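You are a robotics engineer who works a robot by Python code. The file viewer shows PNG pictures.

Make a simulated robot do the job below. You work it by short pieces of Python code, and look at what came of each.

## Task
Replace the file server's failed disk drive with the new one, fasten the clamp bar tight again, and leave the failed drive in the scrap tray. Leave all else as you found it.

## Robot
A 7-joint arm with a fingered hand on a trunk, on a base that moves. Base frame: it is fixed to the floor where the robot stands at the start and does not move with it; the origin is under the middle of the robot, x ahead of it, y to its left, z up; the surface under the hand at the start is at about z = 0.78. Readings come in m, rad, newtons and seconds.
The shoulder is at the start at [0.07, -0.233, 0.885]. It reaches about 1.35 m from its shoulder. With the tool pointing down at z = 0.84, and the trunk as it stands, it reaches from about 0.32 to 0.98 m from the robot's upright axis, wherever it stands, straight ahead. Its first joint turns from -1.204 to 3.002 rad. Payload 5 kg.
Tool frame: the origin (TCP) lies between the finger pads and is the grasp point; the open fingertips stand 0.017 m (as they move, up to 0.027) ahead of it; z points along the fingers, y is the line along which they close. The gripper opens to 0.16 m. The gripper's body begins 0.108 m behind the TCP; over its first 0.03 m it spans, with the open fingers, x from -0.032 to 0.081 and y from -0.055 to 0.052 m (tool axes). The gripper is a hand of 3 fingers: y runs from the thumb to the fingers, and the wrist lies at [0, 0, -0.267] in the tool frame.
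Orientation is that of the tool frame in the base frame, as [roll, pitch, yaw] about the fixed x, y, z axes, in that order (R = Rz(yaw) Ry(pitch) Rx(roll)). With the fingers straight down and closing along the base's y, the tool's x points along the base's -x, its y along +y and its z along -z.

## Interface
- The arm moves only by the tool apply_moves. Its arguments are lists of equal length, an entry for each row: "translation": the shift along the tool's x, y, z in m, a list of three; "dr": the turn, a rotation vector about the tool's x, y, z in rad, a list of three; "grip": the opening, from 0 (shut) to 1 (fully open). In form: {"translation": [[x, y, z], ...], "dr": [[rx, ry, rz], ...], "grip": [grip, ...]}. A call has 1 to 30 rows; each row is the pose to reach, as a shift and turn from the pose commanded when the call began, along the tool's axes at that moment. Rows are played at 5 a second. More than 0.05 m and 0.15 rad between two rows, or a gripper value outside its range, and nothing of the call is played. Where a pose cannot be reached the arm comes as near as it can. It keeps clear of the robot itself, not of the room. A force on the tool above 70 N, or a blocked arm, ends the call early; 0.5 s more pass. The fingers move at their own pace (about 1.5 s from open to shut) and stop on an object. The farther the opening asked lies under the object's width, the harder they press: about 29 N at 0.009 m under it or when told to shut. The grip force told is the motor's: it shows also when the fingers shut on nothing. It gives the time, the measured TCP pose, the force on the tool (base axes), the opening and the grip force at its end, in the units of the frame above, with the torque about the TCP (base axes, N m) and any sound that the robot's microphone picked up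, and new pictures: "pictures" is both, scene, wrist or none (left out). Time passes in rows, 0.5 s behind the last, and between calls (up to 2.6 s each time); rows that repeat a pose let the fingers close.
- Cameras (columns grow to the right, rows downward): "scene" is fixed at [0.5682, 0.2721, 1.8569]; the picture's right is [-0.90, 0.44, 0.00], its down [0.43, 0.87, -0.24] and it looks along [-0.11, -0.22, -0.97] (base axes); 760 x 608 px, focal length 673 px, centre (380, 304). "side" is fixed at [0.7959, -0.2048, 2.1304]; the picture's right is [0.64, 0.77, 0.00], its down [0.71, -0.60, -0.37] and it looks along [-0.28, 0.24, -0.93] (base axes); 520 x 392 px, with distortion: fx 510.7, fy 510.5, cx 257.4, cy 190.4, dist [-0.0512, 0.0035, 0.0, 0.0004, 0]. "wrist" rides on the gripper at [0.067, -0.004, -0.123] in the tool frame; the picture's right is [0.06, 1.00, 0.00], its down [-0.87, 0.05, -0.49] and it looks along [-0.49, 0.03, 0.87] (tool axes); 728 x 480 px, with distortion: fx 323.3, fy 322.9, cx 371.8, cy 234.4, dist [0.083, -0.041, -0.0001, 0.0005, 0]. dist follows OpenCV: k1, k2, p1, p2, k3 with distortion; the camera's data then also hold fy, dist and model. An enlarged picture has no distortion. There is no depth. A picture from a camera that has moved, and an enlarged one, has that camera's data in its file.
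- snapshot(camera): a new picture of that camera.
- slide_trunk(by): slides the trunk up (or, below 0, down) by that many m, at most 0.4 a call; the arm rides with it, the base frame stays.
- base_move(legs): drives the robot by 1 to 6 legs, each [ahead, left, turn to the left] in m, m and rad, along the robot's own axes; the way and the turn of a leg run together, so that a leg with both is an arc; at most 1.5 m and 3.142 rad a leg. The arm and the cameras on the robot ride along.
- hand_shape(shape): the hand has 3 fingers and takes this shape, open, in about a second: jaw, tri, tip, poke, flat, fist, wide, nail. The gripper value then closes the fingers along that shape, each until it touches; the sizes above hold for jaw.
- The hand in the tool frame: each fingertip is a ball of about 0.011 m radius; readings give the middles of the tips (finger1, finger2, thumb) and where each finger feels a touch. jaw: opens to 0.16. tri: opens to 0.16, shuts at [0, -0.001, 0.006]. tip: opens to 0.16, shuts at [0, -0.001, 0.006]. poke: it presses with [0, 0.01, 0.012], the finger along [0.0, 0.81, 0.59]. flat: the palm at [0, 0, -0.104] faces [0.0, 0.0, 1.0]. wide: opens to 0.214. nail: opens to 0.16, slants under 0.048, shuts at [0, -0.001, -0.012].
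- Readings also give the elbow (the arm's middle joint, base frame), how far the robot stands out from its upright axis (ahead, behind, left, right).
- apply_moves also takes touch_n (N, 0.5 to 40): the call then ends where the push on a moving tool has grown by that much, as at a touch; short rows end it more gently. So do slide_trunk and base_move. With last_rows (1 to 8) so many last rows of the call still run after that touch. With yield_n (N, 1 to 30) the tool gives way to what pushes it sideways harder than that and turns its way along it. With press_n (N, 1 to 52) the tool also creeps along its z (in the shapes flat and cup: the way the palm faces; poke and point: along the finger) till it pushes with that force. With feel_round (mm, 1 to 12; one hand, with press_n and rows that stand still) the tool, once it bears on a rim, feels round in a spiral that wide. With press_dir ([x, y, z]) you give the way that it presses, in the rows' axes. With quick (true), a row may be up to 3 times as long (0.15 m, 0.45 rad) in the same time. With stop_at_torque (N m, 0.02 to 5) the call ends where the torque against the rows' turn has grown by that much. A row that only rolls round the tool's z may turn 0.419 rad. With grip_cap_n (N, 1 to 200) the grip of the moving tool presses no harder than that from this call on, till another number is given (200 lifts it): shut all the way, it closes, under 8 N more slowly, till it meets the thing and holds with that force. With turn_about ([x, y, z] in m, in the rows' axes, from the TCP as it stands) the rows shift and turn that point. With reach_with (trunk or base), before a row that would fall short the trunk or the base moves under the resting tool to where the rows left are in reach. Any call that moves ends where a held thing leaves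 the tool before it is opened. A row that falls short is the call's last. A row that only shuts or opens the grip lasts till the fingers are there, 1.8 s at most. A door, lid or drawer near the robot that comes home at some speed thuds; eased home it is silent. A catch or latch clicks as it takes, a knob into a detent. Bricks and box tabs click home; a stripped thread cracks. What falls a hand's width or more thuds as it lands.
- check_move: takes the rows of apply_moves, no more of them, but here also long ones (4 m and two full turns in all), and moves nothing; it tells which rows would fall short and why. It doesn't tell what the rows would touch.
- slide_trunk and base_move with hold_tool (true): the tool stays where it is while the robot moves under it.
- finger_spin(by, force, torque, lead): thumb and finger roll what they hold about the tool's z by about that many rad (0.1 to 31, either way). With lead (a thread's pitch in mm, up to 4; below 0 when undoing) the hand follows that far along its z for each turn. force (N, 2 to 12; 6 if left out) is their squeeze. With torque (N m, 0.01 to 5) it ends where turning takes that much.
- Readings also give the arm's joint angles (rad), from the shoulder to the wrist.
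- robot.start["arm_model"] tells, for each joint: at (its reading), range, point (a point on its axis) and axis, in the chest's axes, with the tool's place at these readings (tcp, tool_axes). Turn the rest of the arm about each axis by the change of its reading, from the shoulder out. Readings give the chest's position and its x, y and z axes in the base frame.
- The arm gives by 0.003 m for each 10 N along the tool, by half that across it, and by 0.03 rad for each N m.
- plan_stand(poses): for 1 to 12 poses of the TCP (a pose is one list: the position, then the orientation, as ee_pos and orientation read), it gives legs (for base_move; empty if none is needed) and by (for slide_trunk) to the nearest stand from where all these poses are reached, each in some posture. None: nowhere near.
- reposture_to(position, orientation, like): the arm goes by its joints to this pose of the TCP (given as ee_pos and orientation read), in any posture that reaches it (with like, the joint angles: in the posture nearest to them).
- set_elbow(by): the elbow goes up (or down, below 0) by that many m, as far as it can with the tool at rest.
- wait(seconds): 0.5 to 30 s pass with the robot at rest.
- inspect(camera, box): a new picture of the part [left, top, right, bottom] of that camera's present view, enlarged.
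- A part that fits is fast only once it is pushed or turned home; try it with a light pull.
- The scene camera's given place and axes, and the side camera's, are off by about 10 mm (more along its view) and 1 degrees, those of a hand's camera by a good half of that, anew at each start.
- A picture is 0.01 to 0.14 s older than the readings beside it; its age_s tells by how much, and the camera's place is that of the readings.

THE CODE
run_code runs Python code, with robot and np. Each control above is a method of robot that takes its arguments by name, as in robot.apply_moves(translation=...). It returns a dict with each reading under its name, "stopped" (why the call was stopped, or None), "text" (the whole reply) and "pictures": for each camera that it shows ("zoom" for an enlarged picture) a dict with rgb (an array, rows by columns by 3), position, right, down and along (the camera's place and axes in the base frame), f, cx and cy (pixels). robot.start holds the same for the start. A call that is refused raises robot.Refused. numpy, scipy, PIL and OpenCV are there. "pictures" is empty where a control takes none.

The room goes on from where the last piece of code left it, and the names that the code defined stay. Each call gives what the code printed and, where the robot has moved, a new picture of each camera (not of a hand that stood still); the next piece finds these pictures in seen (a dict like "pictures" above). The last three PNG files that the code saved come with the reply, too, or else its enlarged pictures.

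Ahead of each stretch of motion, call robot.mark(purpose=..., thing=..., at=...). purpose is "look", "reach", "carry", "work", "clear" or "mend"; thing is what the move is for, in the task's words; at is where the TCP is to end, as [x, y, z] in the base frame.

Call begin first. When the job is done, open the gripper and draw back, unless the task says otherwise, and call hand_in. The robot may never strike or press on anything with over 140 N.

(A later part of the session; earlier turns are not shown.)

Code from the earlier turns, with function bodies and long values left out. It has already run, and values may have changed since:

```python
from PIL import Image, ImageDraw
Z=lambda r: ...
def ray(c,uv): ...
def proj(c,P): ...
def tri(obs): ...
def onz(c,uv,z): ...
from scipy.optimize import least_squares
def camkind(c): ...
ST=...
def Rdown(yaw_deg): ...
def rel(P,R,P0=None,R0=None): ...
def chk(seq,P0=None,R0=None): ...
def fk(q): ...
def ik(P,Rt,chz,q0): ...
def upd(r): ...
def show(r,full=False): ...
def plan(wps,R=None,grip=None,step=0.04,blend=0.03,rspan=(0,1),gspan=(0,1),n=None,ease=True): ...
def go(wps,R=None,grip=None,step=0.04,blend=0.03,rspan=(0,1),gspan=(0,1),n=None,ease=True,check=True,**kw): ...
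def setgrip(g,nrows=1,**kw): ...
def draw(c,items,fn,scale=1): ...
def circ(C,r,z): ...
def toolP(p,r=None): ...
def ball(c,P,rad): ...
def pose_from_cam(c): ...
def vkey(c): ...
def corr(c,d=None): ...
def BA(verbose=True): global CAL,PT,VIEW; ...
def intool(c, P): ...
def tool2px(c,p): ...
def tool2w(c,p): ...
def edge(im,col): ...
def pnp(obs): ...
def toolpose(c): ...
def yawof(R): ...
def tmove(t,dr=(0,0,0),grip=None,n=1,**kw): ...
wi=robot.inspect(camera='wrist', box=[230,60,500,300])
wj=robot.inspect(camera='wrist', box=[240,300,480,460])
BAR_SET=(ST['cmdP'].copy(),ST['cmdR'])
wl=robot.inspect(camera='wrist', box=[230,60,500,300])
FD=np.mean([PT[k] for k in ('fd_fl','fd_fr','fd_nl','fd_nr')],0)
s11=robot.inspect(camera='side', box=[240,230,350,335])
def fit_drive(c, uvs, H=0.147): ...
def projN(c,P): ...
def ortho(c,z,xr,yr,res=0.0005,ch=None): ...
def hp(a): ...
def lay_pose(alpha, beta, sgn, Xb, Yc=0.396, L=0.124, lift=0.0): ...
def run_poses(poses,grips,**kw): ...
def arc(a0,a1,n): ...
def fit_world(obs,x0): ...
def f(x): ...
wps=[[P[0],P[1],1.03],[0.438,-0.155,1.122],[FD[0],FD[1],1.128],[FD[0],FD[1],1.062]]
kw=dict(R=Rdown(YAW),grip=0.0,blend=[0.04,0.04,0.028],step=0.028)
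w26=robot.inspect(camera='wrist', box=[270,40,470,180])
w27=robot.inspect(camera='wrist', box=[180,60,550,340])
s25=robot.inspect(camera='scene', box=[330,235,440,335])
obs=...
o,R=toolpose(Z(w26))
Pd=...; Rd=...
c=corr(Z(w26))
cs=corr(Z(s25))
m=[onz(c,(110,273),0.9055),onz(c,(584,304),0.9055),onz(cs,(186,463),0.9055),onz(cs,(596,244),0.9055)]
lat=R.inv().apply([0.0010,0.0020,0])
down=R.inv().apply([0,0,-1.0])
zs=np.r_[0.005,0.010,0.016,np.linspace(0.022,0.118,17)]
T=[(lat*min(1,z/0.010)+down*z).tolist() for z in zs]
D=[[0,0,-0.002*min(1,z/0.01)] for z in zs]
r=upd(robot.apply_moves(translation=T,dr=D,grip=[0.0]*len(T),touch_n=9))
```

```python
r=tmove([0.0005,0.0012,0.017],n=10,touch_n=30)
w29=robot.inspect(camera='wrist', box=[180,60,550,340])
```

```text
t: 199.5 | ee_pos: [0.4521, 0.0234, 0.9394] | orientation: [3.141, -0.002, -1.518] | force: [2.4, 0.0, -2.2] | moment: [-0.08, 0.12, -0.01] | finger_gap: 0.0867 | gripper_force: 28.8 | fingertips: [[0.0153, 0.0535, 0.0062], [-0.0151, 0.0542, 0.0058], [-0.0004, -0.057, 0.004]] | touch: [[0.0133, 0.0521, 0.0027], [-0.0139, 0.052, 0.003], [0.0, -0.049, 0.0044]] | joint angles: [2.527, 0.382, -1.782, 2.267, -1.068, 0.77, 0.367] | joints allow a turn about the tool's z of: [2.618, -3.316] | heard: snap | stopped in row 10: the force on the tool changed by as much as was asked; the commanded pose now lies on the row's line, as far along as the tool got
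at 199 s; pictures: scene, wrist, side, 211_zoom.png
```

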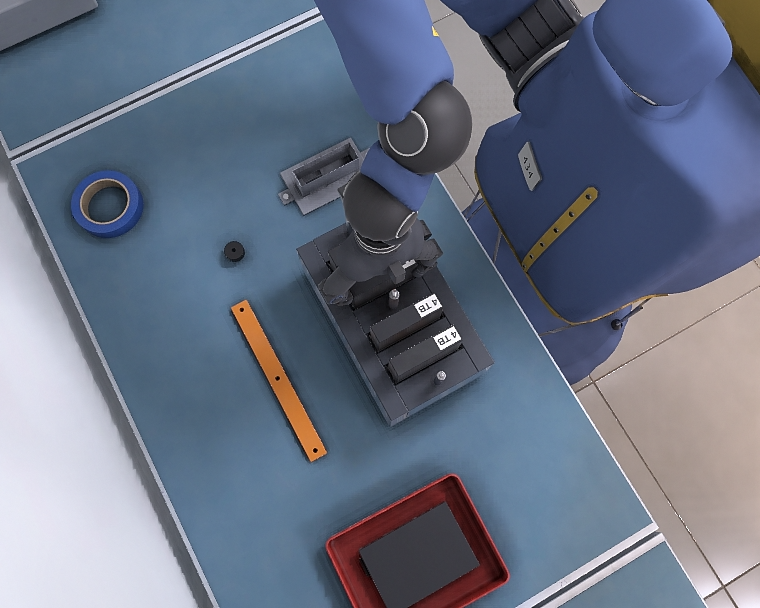

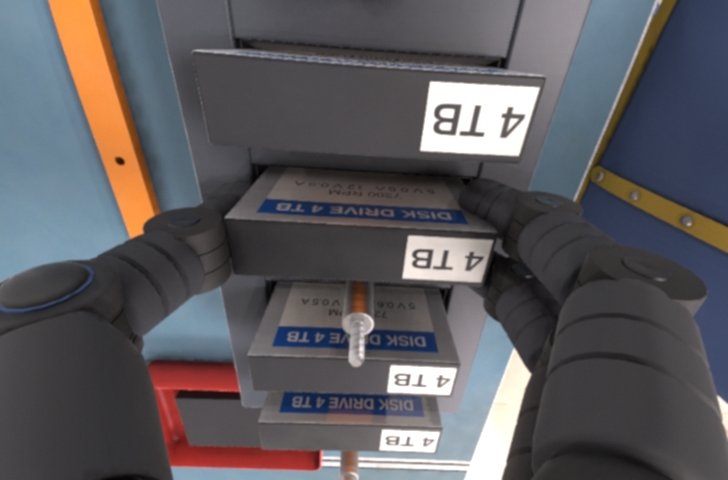

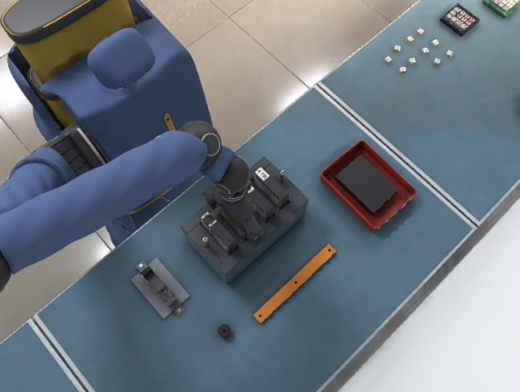

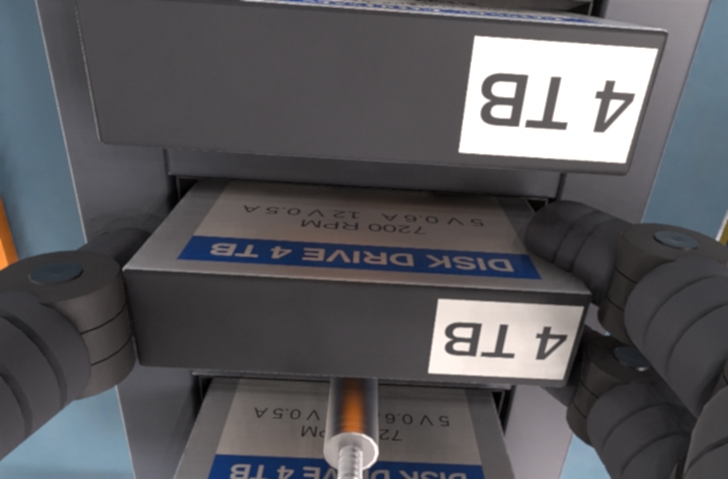

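```python
r=upd(robot.apply_moves(translation=[[0,0,-0.0015],[0,0,-0.003],[0,0,-0.003]],dr=[[0,0,0]]*3,grip=[0.0]*3)); show(r)
w30=robot.inspect(camera='wrist', box=[180,60,550,340])
```

```text
t: 200.1 | ee_pos: [0.4521, 0.0234, 0.9396] | orientation: [-3.14, -0.002, -1.518] | force: [2.8, 1.0, -11.2] | moment: [-0.05, 0.02, -0.02] | finger_gap: 0.0867 | gripper_force: 28.7 | fingertips: [[0.0153, 0.0535, 0.0062], [-0.0151, 0.0542, 0.0058], [-0.0004, -0.057, 0.004]] | touch: [[0.0134, 0.0524, 0.0034], [-0.0133, 0.0525, 0.0034], [-0.0001, -0.049, 0.0044]] | joint angles: [2.527, 0.382, -1.78, 2.269, -1.068, 0.768, 0.368] | joints allow a turn about the tool's z of: [2.618, -3.316]
at 200 s; pictures: scene, wrist, side, 214_zoom.png
```

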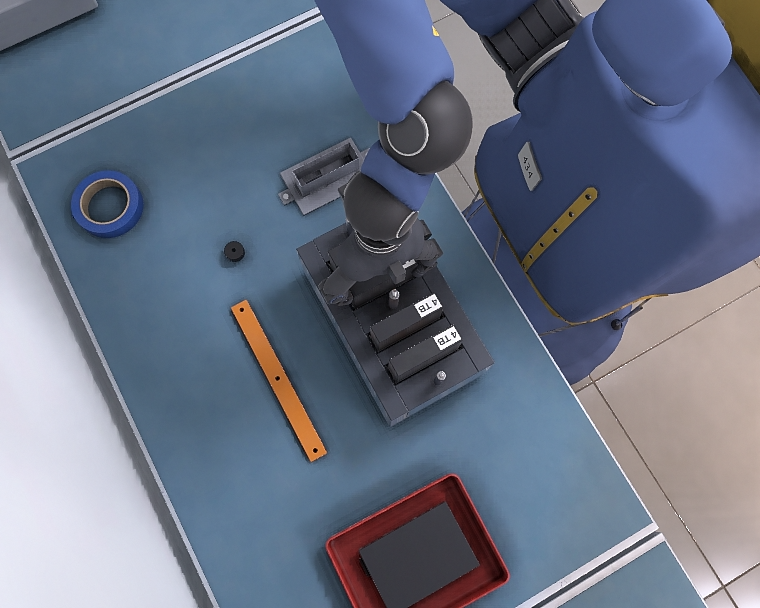

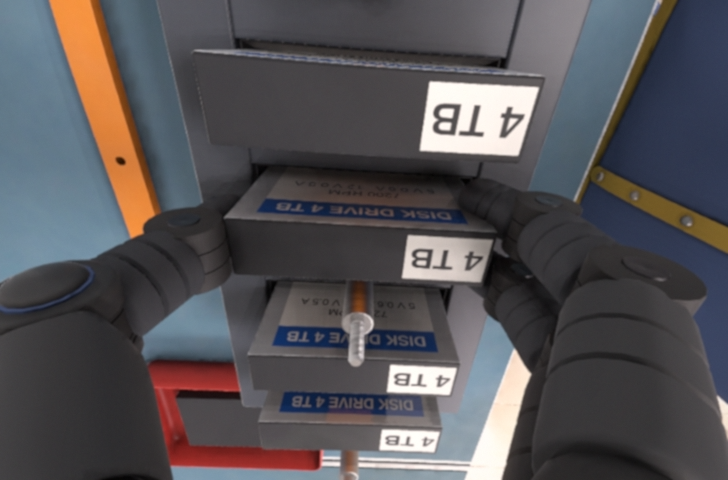

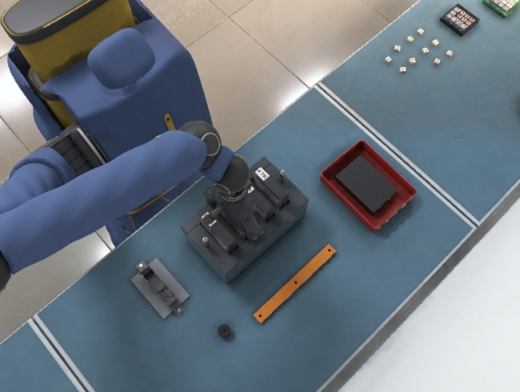

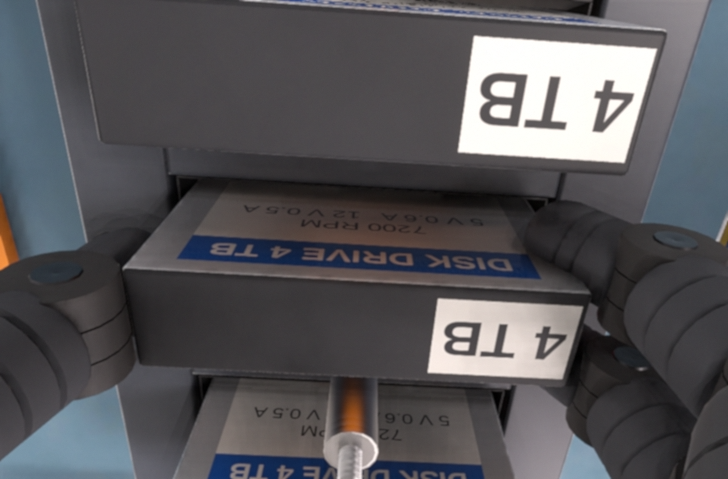

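```python
robot.mark(purpose='clear',thing='new drive',at=[FD[0],FD[1],1.0])
r=upd(robot.apply_moves(translation=[[0,0,0.003]]*2,dr=[[0,0,0]]*2,grip=[0.55,0.73])); ST['grip']=0.73; show(r)
s26=robot.inspect(camera='scene', box=[215,290,345,475])
Image.fromarray(Z(wl)['rgb']).save('a.png')
w31=robot.inspect(camera='wrist', box=[60,110,200,250]); Image.fromarray(Z(w31)['rgb']).save('b.png'); Image.fromarray(Z(s26)['rgb']).save('c.png')
```

```text
t: 203.7 | ee_pos: [0.4516, 0.0233, 0.9396] | orientation: [-3.14, -0.001, -1.517] | force: [-0.4, 0.0, 0.6] | moment: [-0.01, -0.01, 0.02] | finger_gap: 0.1178 | gripper_force: 0.0 | fingertips: [[0.0149, 0.0696, 0.0062], [-0.015, 0.0693, 0.0073], [0.0002, -0.0701, 0.0048]] | joint angles: [2.525, 0.384, -1.778, 2.269, -1.068, 0.764, 0.368] | joints allow a turn about the tool's z of: [2.618, -3.316]
at 204 s; pictures: scene, wrist, side, a.png, b.png, c.png
```

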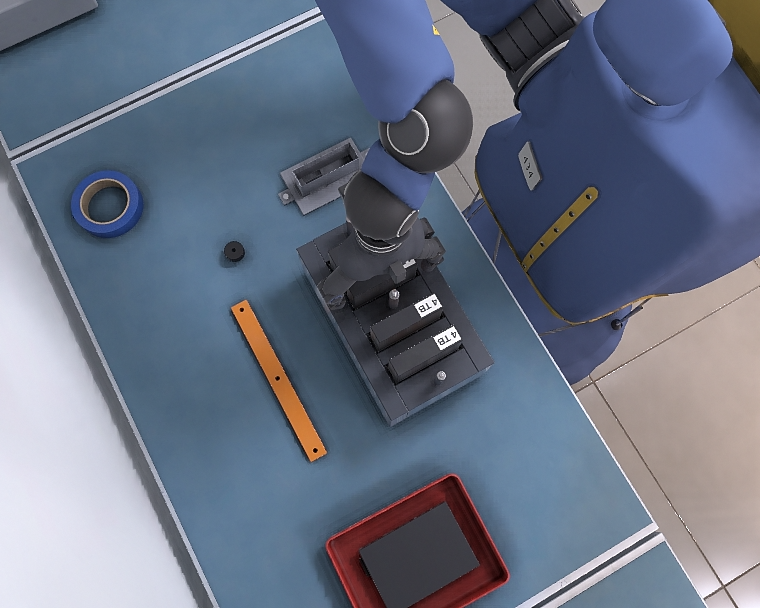

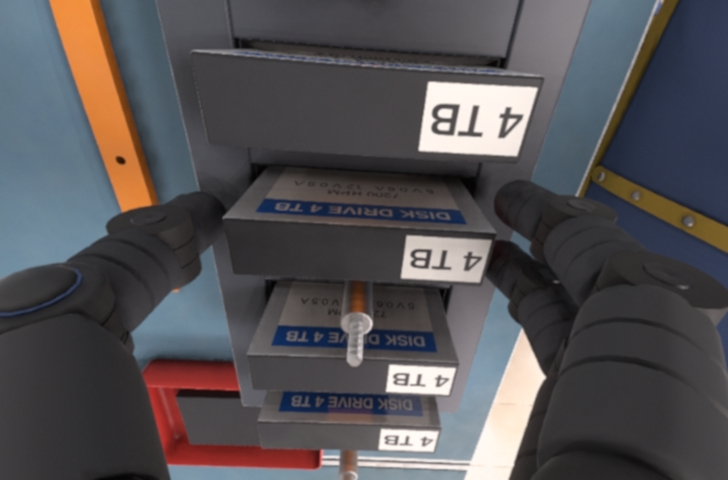

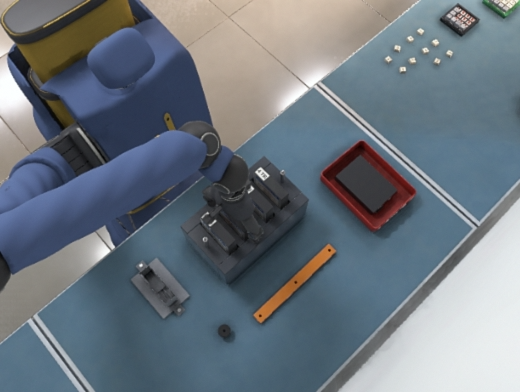

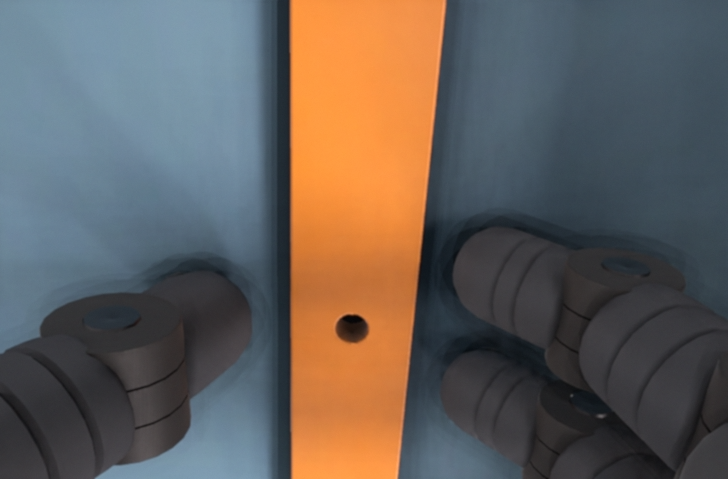

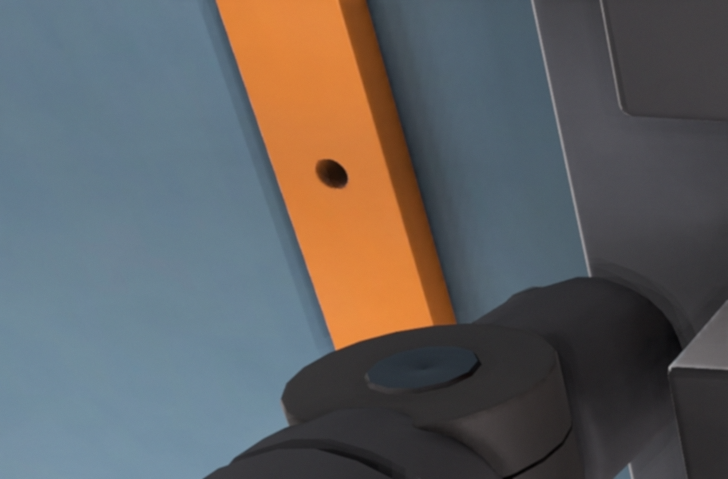

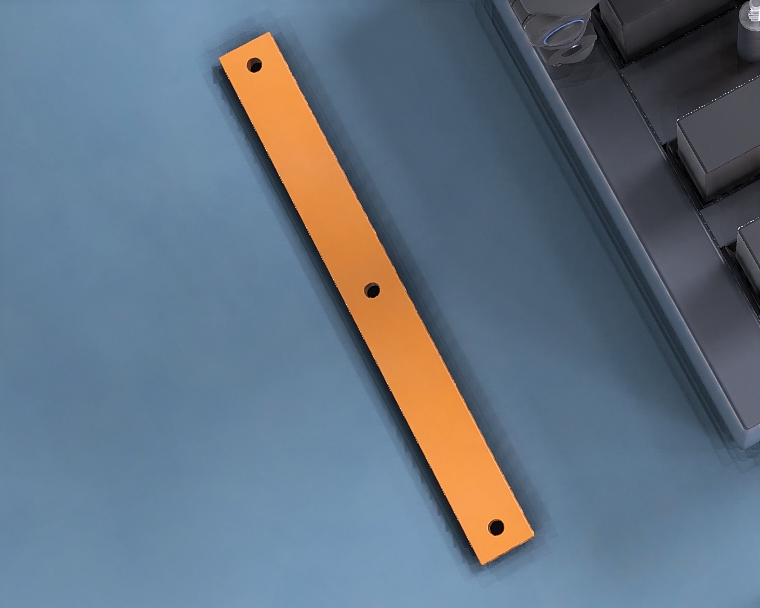

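```python
cs=corr(Z(s26)); cd=corr(Z(s11))
H=[tri([(cs,a),(cd,b)])[0] for a,b in (((254,65),(130,319)),((372,290),(262,194)),((496,527),(387,75)))]; print(np.array(H))
Hs=[onz(cs,a,0.7912) for a in ((254,65),(372,290),(496,527))]; print(np.array(Hs)); d=Hs[2]-Hs[0]; BY=np.degrees(np.arctan2(d[1],d[0])); print(BY,np.linalg.norm(d), BAR_SET[0], yawof(BAR_SET[1]))
c=corr(Z(w31)); print(onz(c,(395,180),0.7912), [onz(c,(416,180),z) for z in (0.781,0.783)])
robot.mark(purpose='reach',thing='clamp bar',at=[0.650,0.0595,0.7985])
P=ST['cmdP']
r=go([[P[0],P[1],1.02],[0.64,0.058,1.02],[0.650,0.0595,0.93],[0.650,0.0595,0.818]],R=Rdown(93.3),grip=0.28,blend=[0.03,0.07,0.03],gspan=(0.2,0.75))
w32=robot.inspect(camera='wrist', box=[230,60,500,300])
w33=robot.inspect(camera='wrist', box=[240,300,480,460])
s27=robot.inspect(camera='scene', box=[330,210,480,390])
```

```text
[[ 0.6576 -0.0675  0.7905]
 [ 0.6506  0.0605  0.7913]
 [ 0.6436  0.1881  0.7919]]
[[ 0.6576 -0.0672  0.7912]
 [ 0.6504  0.0604  0.7912]
 [ 0.6434  0.188   0.7912]]
93.17557462572032 0.2555431004763406 [0.6498 0.0594 0.7985] 93.36878137621953
[0.6359 0.058  0.7912] [array([0.6374, 0.0613, 0.781 ]), array([0.6361, 0.0606, 0.783 ])]
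t: 206.8 | ee_pos: [0.6496, 0.0596, 0.8162] | orientation: [-3.14, -0.001, -1.517] | force: [0.2, -0.4, -0.3] | moment: [0.02, -0.02, -0.04] | finger_gap: 0.0456 | gripper_force: 0.1 | fingertips: [[0.0153, 0.0329, 0.0061], [-0.0146, 0.0331, 0.0064], [-0.0002, -0.0339, 0.0048]] | joint angles: [2.313, 0.22, -2.049, 1.934, -1.038, 0.567, 0.068] | joints allow a turn about the tool's z of: [2.967, -3.316]
at 207 s; pictures: scene, wrist, side, 222_zoom.png, 223_zoom.png, 224_zoom.png
```

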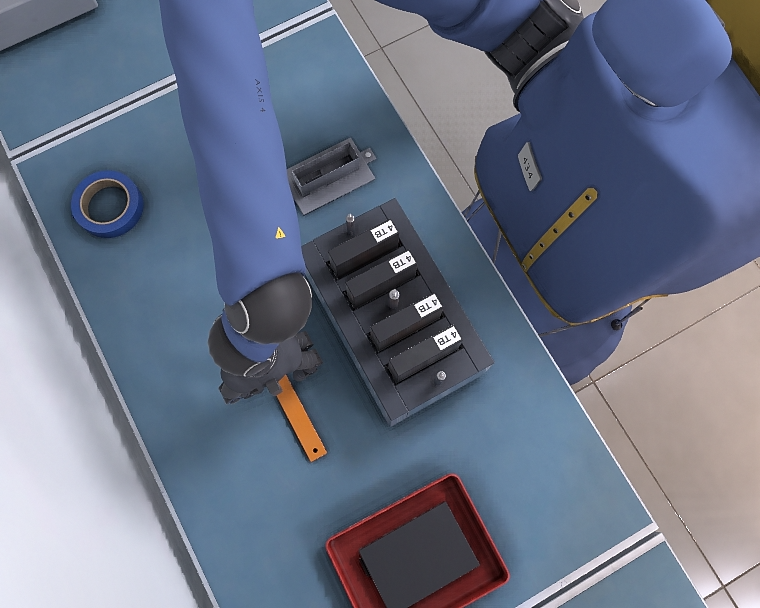

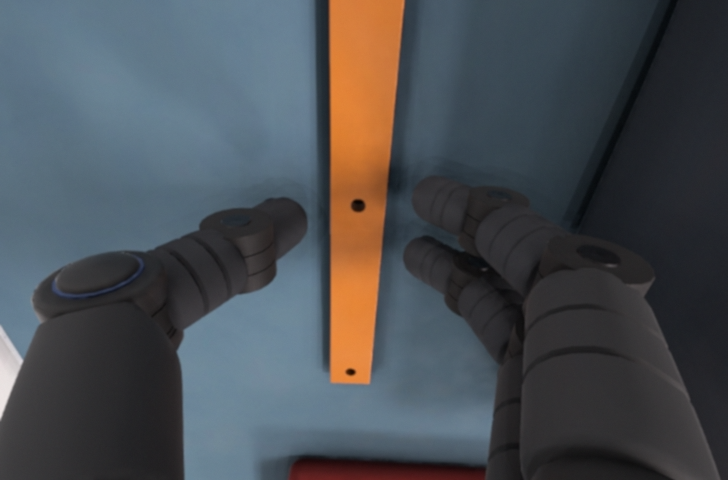

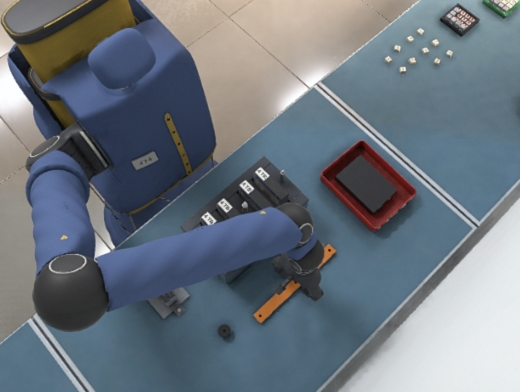

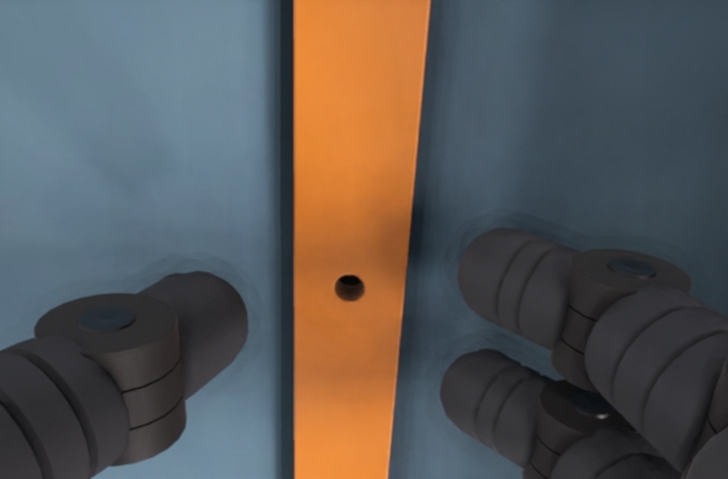

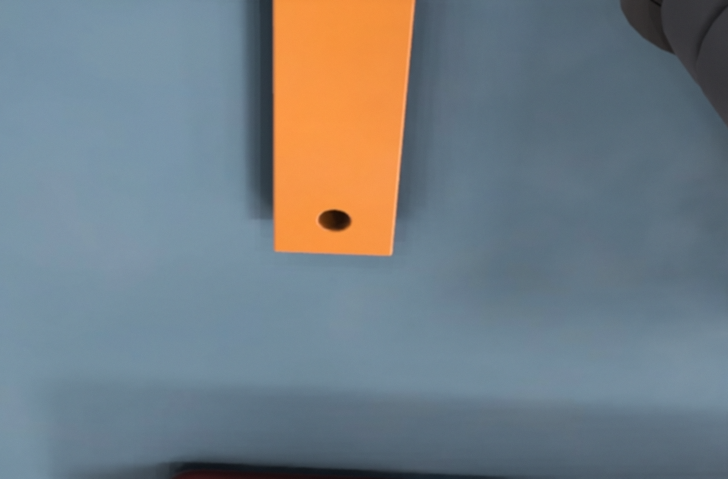

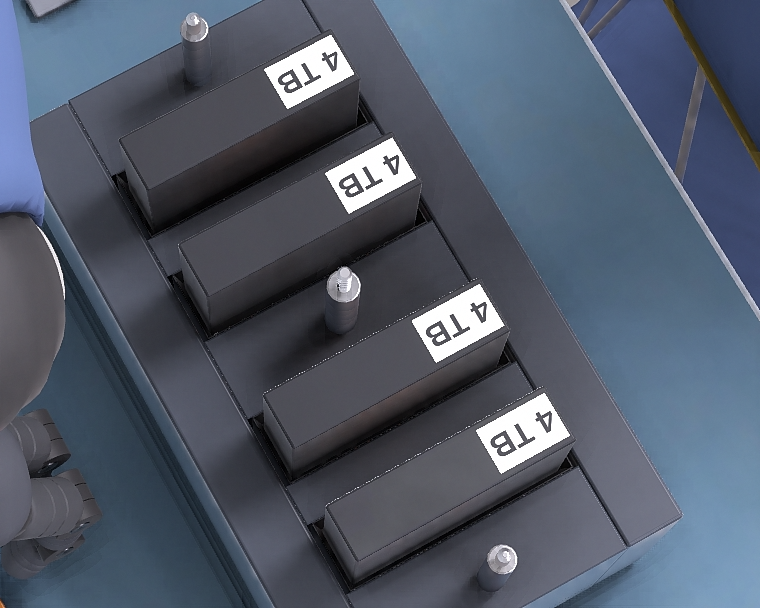

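```python
def bar_in_tool(cm,uvm,ce,uve,L=0.1277):
    # middle hole and +y end hole (top face); the bar is taken as level in the tool frame
    def f(x):
        p=x[:3]; e=p+L*np.array([-np.cos(x[3]),-np.sin(x[3]),0])
        return np.r_[tool2px(cm,p)-uvm,tool2px(ce,e)-uve]
    s=least_squares(f,[0,0,0.01,0],x_scale=0.01); return s.x
print('first grip',bar_in_tool(Z(wi),(352,339),Z(wj),(335,328)))
b=bar_in_tool(Z(w32),(349,288),Z(w33),(334,220)); print('now',b)
r=tmove([b[0]-0.001,b[1]-0.0005,0.024],dr=[0,0,b[3]*0.7],grip=0.26,n=8,touch_n=3.5)
r=setgrip(0.0,grip_cap_n=18)
w34=robot.inspect(camera='wrist', box=[230,60,500,300])
w35=robot.inspect(camera='wrist', box=[240,300,480,460])
```

```text
first grip [-0.0011  0.0003  0.001  -0.0021]
now [-0.0006 -0.001   0.0267 -0.0018]
t: 208.9 | ee_pos: [0.6517, 0.0599, 0.7987] | orientation: [-3.141, -0.001, -1.517] | force: [0.1, -1.1, 1.4] | moment: [-0.04, 0.08, -0.01] | finger_gap: 0.0428 | gripper_force: 0.0 | fingertips: [[0.0143, 0.0315, 0.0059], [-0.015, 0.0324, 0.0062], [-0.0008, -0.0326, 0.0051]] | touch: [[0.0145, 0.0316, 0.019], -, -] | joint angles: [2.286, 0.218, -2.054, 1.937, -1.035, 0.539, 0.072] | joints allow a turn about the tool's z of: [2.967, -3.316] | stopped in row 8: the force on the tool changed by as much as was asked; the commanded pose now lies on the row's line, as far along as the tool got
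t: 210.2 | ee_pos: [0.6518, 0.06, 0.7988] | orientation: [-3.14, -0.001, -1.517] | force: [0.1, 0.2, 1.5] | mean force: [-0.51, -0.11, 1.44] | moment: [0.04, -0.02, 0.0] | finger_gap: 0.0234 | gripper_force: 18.1 | fingertips: [[0.0143, 0.0224, 0.0061], [-0.0143, 0.0228, 0.0063], [0.0005, -0.0219, 0.0035]] | touch: [[0.0148, 0.0147, 0.0086], [-0.0144, 0.0151, 0.0091], [0.0001, -0.0131, 0.0088]] | joint angles: [2.286, 0.218, -2.054, 1.939, -1.033, 0.538, 0.072] | joints allow a turn about the tool's z of: [2.967, -3.316]
at 210 s; pictures: scene, wrist, side, 228_zoom.png, 229_zoom.png
```

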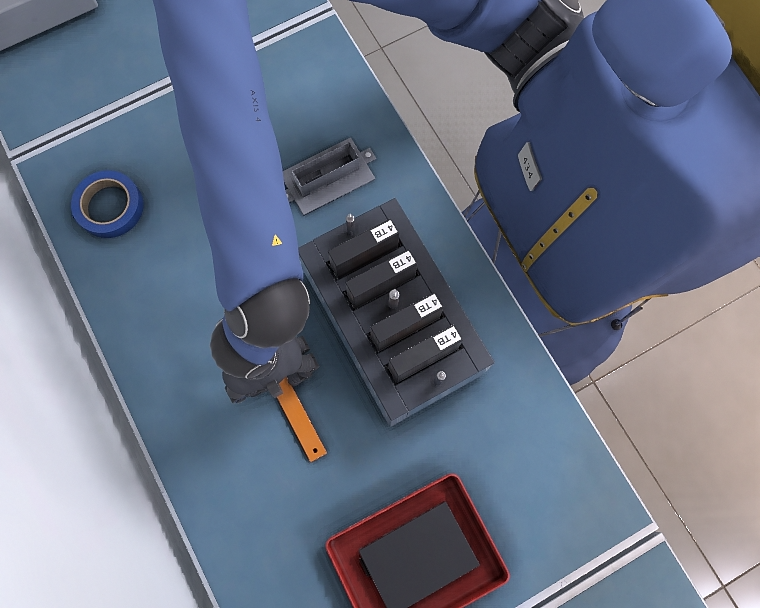

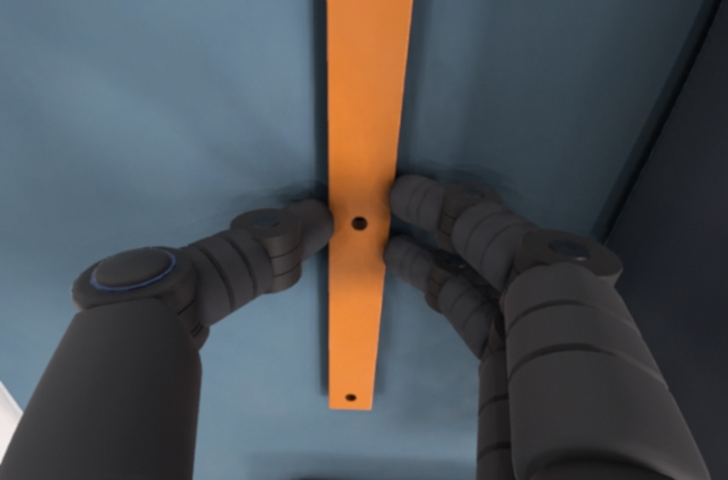

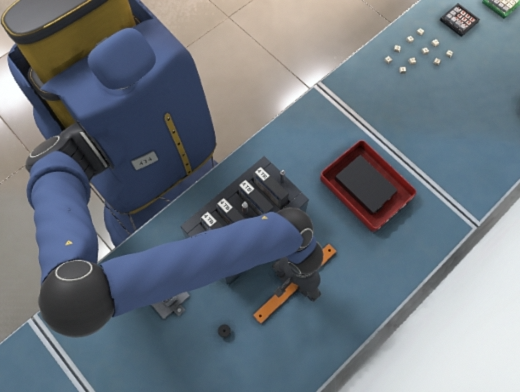

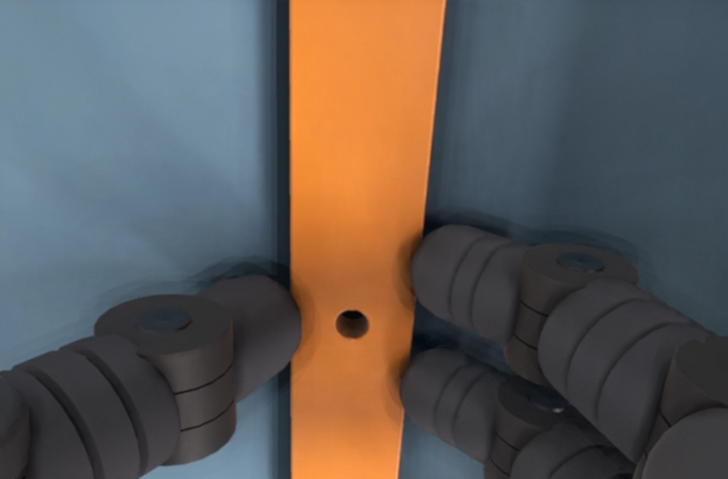

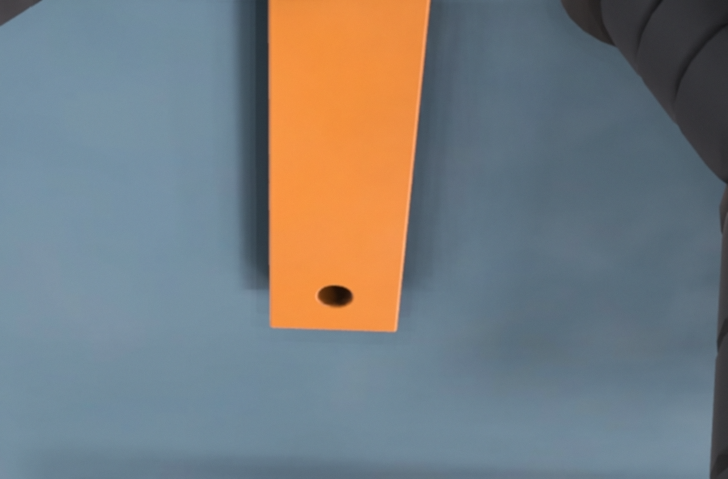

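```python
print('on table',bar_in_tool(Z(w34),(352,324),Z(w35),(335,296)))
robot.mark(purpose='carry',thing='clamp bar',at=[0.4477,0.0577,0.977])
r=tmove([0,0,-0.02],n=3)
w36=robot.inspect(camera='wrist', box=[230,60,500,300])
w37=robot.inspect(camera='wrist', box=[240,300,480,460])
```

```text
on table [-0.0012  0.0002  0.0082 -0.0008]
t: 211.3 | ee_pos: [0.6496, 0.0613, 0.8189] | orientation: [-3.14, -0.001, -1.517] | force: [0.1, -0.5, -1.4] | moment: [0.0, -0.01, -0.02] | finger_gap: 0.0157 | gripper_force: 17.8 | fingertips: [[0.0151, 0.0157, 0.0054], [-0.0143, 0.0155, 0.0056], [0.0006, -0.0165, 0.0042]] | touch: [[0.0154, 0.0095, 0.0079], [-0.0145, 0.0099, 0.0068], [0.0023, -0.0168, 0.017]] | joint angles: [2.306, 0.223, -2.04, 1.932, -1.049, 0.565, 0.065] | joints allow a turn about the tool's z of: [2.967, -3.316]
at 211 s; pictures: scene, wrist, side, 232_zoom.png, 233_zoom.png
```

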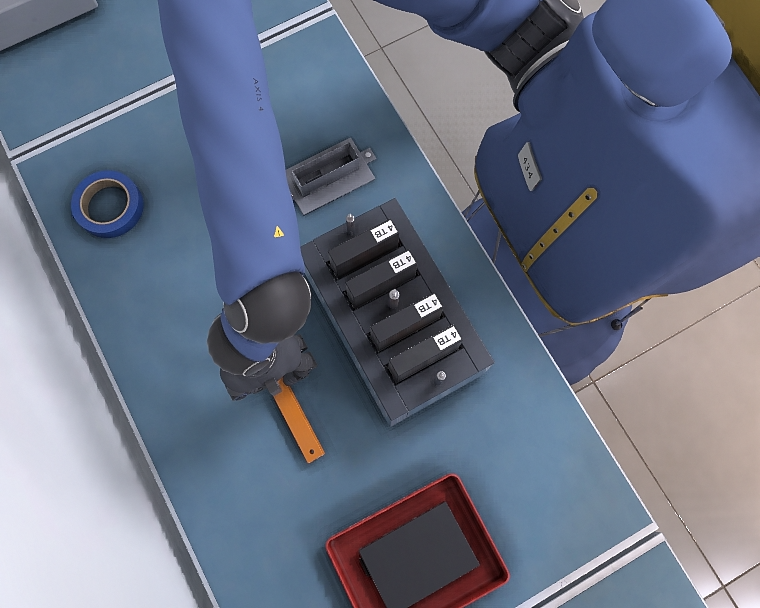

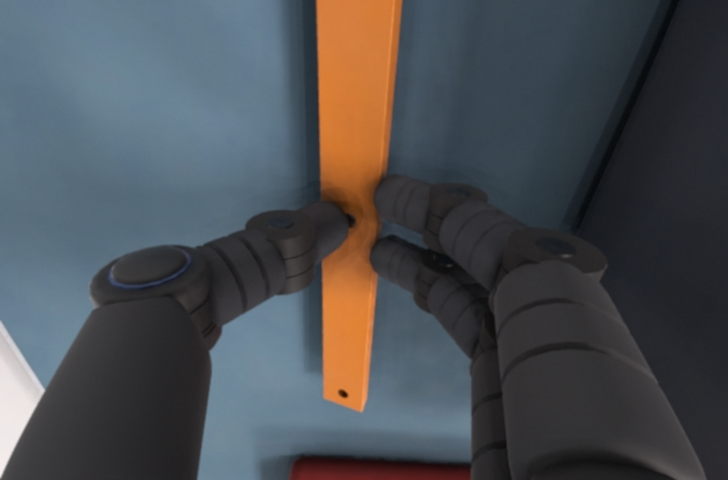

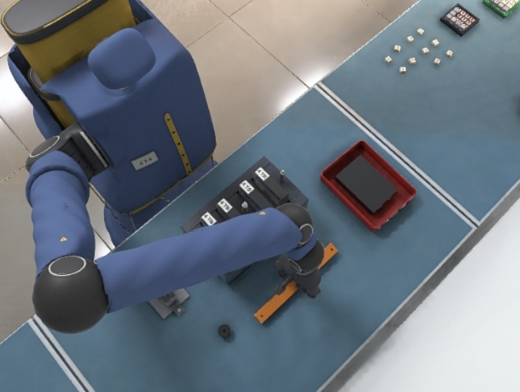

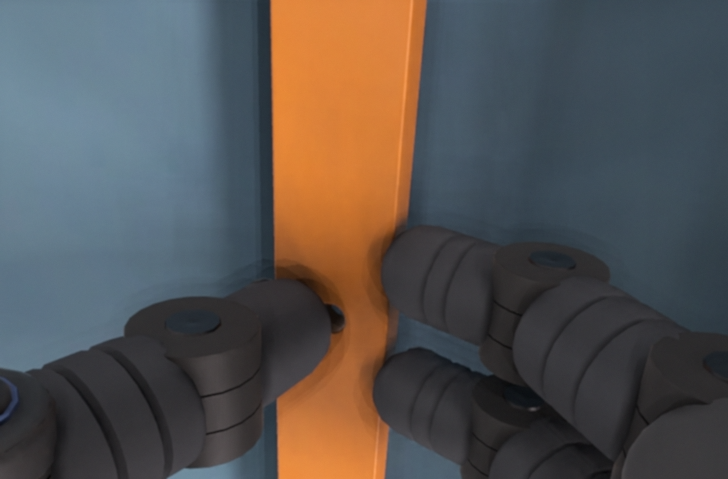

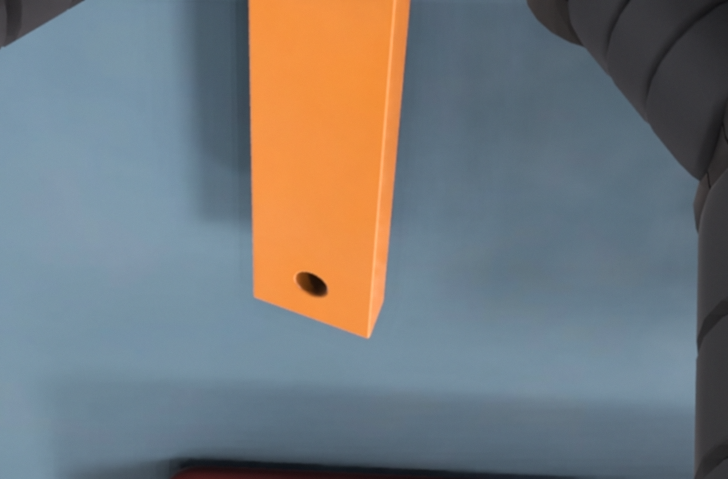

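```python
robot.mark(purpose='mend',thing='clamp bar',at=[0.651,0.06,0.805])
r=tmove([0,0,0.018],n=6,touch_n=3)
r=upd(robot.apply_moves(translation=[[0,0,0]]*3+[[0,0,-0.006],[0,0,-0.012]],dr=[[0,0,0]]*5,grip=[0.13,0.18,0.24,0.30,0.34])); ST['grip']=0.34; show(r)
w38=robot.inspect(camera='wrist', box=[230,60,500,300])
w39=robot.inspect(camera='wrist', box=[240,300,480,460])
```

```text
t: 213.1 | ee_pos: [0.6512, 0.0602, 0.8059] | orientation: [-3.14, -0.001, -1.517] | force: [-0.2, -0.6, 0.8] | moment: [0.0, -0.02, 0.0] | finger_gap: 0.0137 | gripper_force: 18.0 | fingertips: [[0.0156, 0.0159, 0.0058], [-0.0144, 0.0167, 0.0049], [0.0006, -0.0165, 0.0042]] | touch: [[0.0151, 0.0089, 0.0082], [-0.0155, 0.0088, 0.0087], [0.0014, -0.0165, 0.0178]] | joint angles: [2.29, 0.223, -2.044, 1.939, -1.045, 0.545, 0.068] | joints allow a turn about the tool's z of: [2.967, -3.316] | stopped in row 6: the force on the tool changed by as much as was asked; the commanded pose now lies on the row's line, as far along as the tool got
t: 215.4 | ee_pos: [0.6504, 0.0609, 0.8175] | orientation: [-3.138, -0.001, -1.517] | force: [-0.4, -0.5, -0.2] | moment: [0.04, 0.01, -0.02] | finger_gap: 0.0556 | gripper_force: 0.1 | fingertips: [[0.0152, 0.0371, 0.0057], [-0.0152, 0.0372, 0.0055], [0.0004, -0.0387, 0.004]] | joint angles: [2.302, 0.227, -2.035, 1.934, -1.056, 0.562, 0.063] | joints allow a turn about the tool's z of: [2.967, -3.316]
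at 215 s; pictures: scene, wrist, side, 237_zoom.png, 238_zoom.png
```

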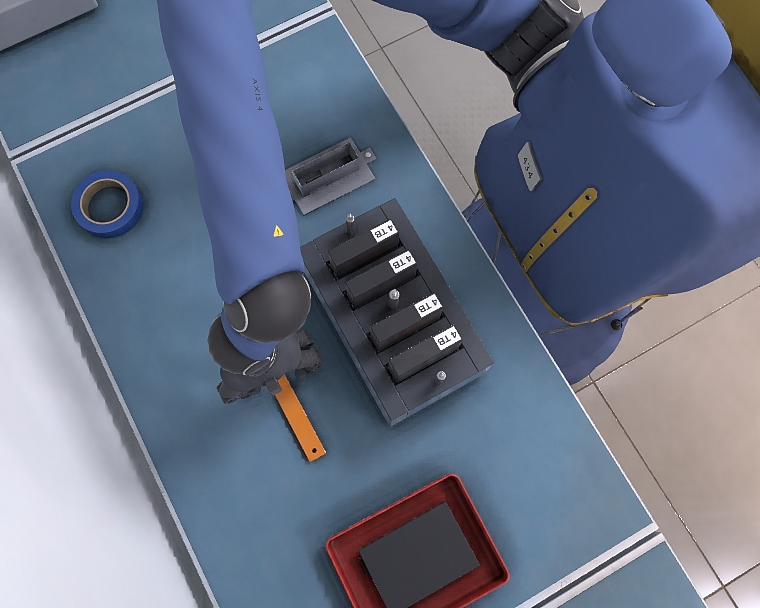

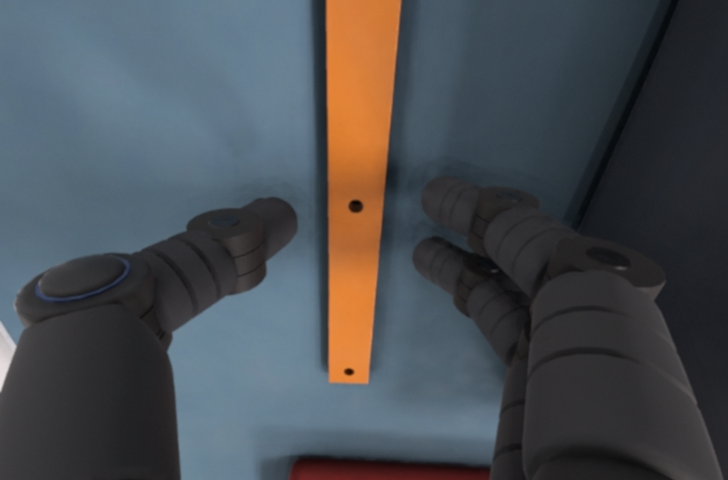

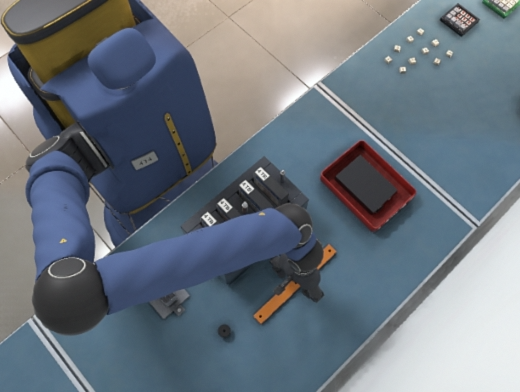

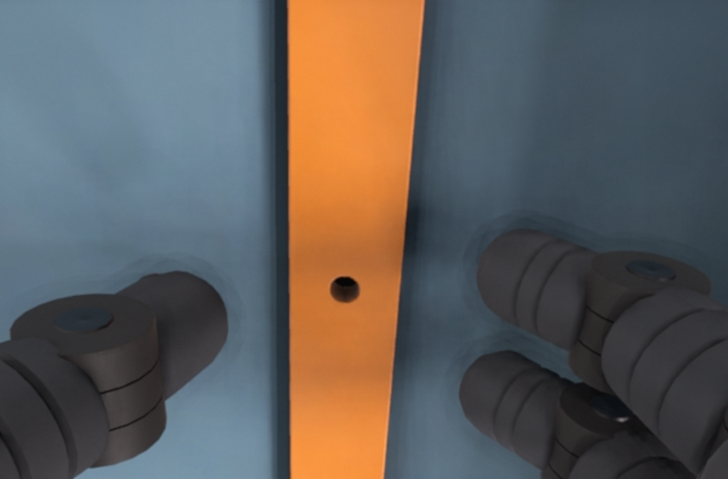

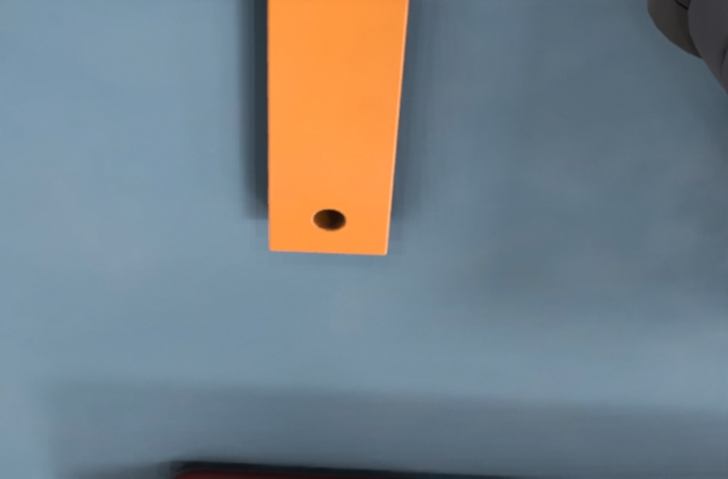

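```python
b=bar_in_tool(Z(w38),(345,289),Z(w39),(329,219)); print('now',b)
robot.mark(purpose='mend',thing='clamp bar',at=[0.652,0.06,0.79])
show(upd(robot.hand_shape(shape='nail'))); ST['grip']=1.0
r=upd(robot.apply_moves(translation=[[b[0]+0.0005,b[1],0.0]],dr=[[0,0,b[3]*0.7]],grip=[0.245])); ST['grip']=0.245; show(r)
w40=robot.inspect(camera='wrist', box=[230,60,500,300])
s28=robot.inspect(camera='side', box=[260,245,340,315])
```

```text
now [-0.0013 -0.0021  0.0275 -0.0006]
t: 216.3 | ee_pos: [0.6504, 0.061, 0.8171] | orientation: [-3.14, -0.001, -1.517] | force: [-1.2, 0.3, -0.5] | moment: [-0.01, -0.01, 0.0] | finger_gap: 0.1582 | gripper_force: 0.2 | fingertips: [[0.0149, 0.0892, 0.0074], [-0.0152, 0.0872, 0.0066], [0.0003, -0.0894, 0.0065]] | joint angles: [2.302, 0.227, -2.037, 1.934, -1.056, 0.562, 0.063]
t: 217.0 | ee_pos: [0.6516, 0.0627, 0.8174] | orientation: [-3.14, -0.001, -1.517] | force: [-0.2, -0.7, -0.7] | moment: [-0.01, -0.01, 0.01] | finger_gap: 0.1307 | gripper_force: 0.0 | fingertips: [[0.0144, 0.0714, 0.0058], [-0.0153, 0.0708, 0.0073], [-0.0001, -0.0756, 0.0051]] | joint angles: [2.3, 0.223, -2.037, 1.929, -1.056, 0.564, 0.059] | joints allow a turn about the tool's z of: [2.967, -3.316]
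at 217 s; pictures: scene, wrist, side, 242_zoom.png, 243_zoom.png
```

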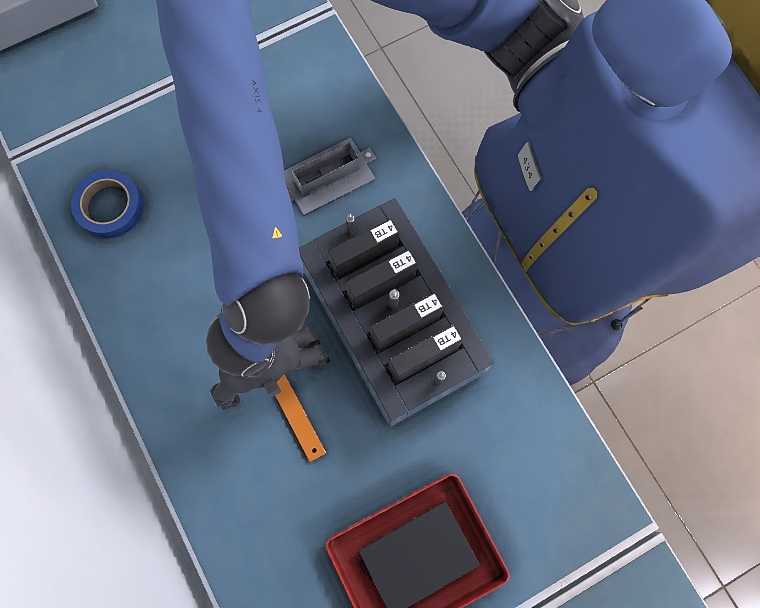

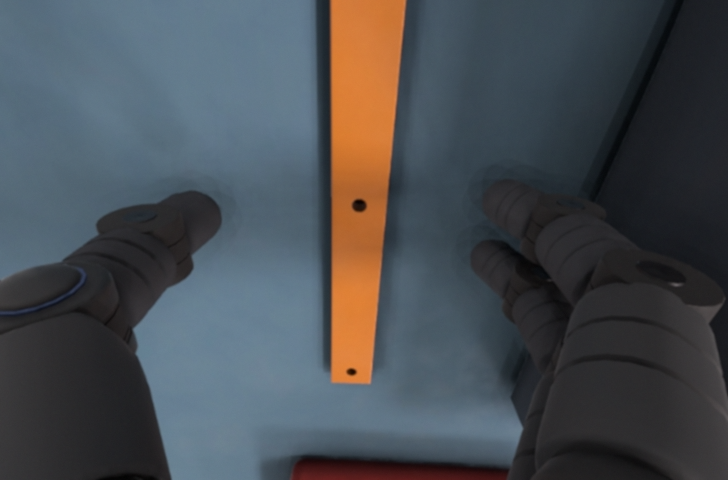

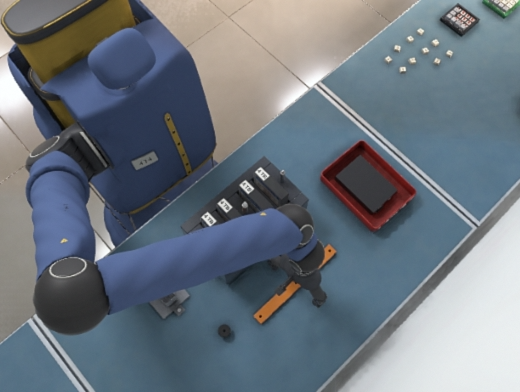

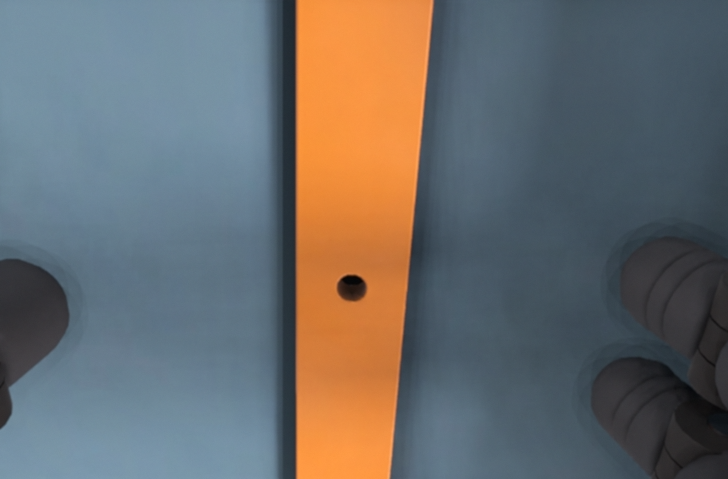

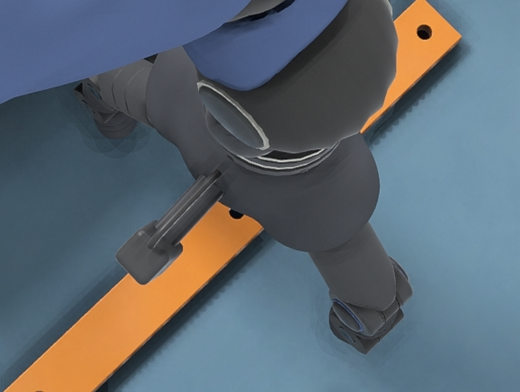

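```python
r=setgrip(0.245)
w41=robot.inspect(camera='wrist', box=[230,60,500,300])
s29=robot.inspect(camera='side', box=[260,245,340,315])
```

```text
t: 219.3 | ee_pos: [0.6516, 0.0627, 0.8174] | orientation: [-3.14, -0.001, -1.517] | force: [0.3, 0.3, -0.1] | mean force: [-0.03, -0.06, -0.32] | moment: [0.0, -0.01, 0.03] | finger_gap: 0.0398 | gripper_force: 0.1 | fingertips: [[0.0149, 0.0309, -0.0117], [-0.0149, 0.0304, -0.0121], [-0.0004, -0.0321, -0.0121]] | joint angles: [2.3, 0.225, -2.037, 1.929, -1.056, 0.564, 0.059] | joints allow a turn about the tool's z of: [2.967, -3.316]
at 219 s; pictures: scene, wrist, side, 246_zoom.png, 247_zoom.png
```

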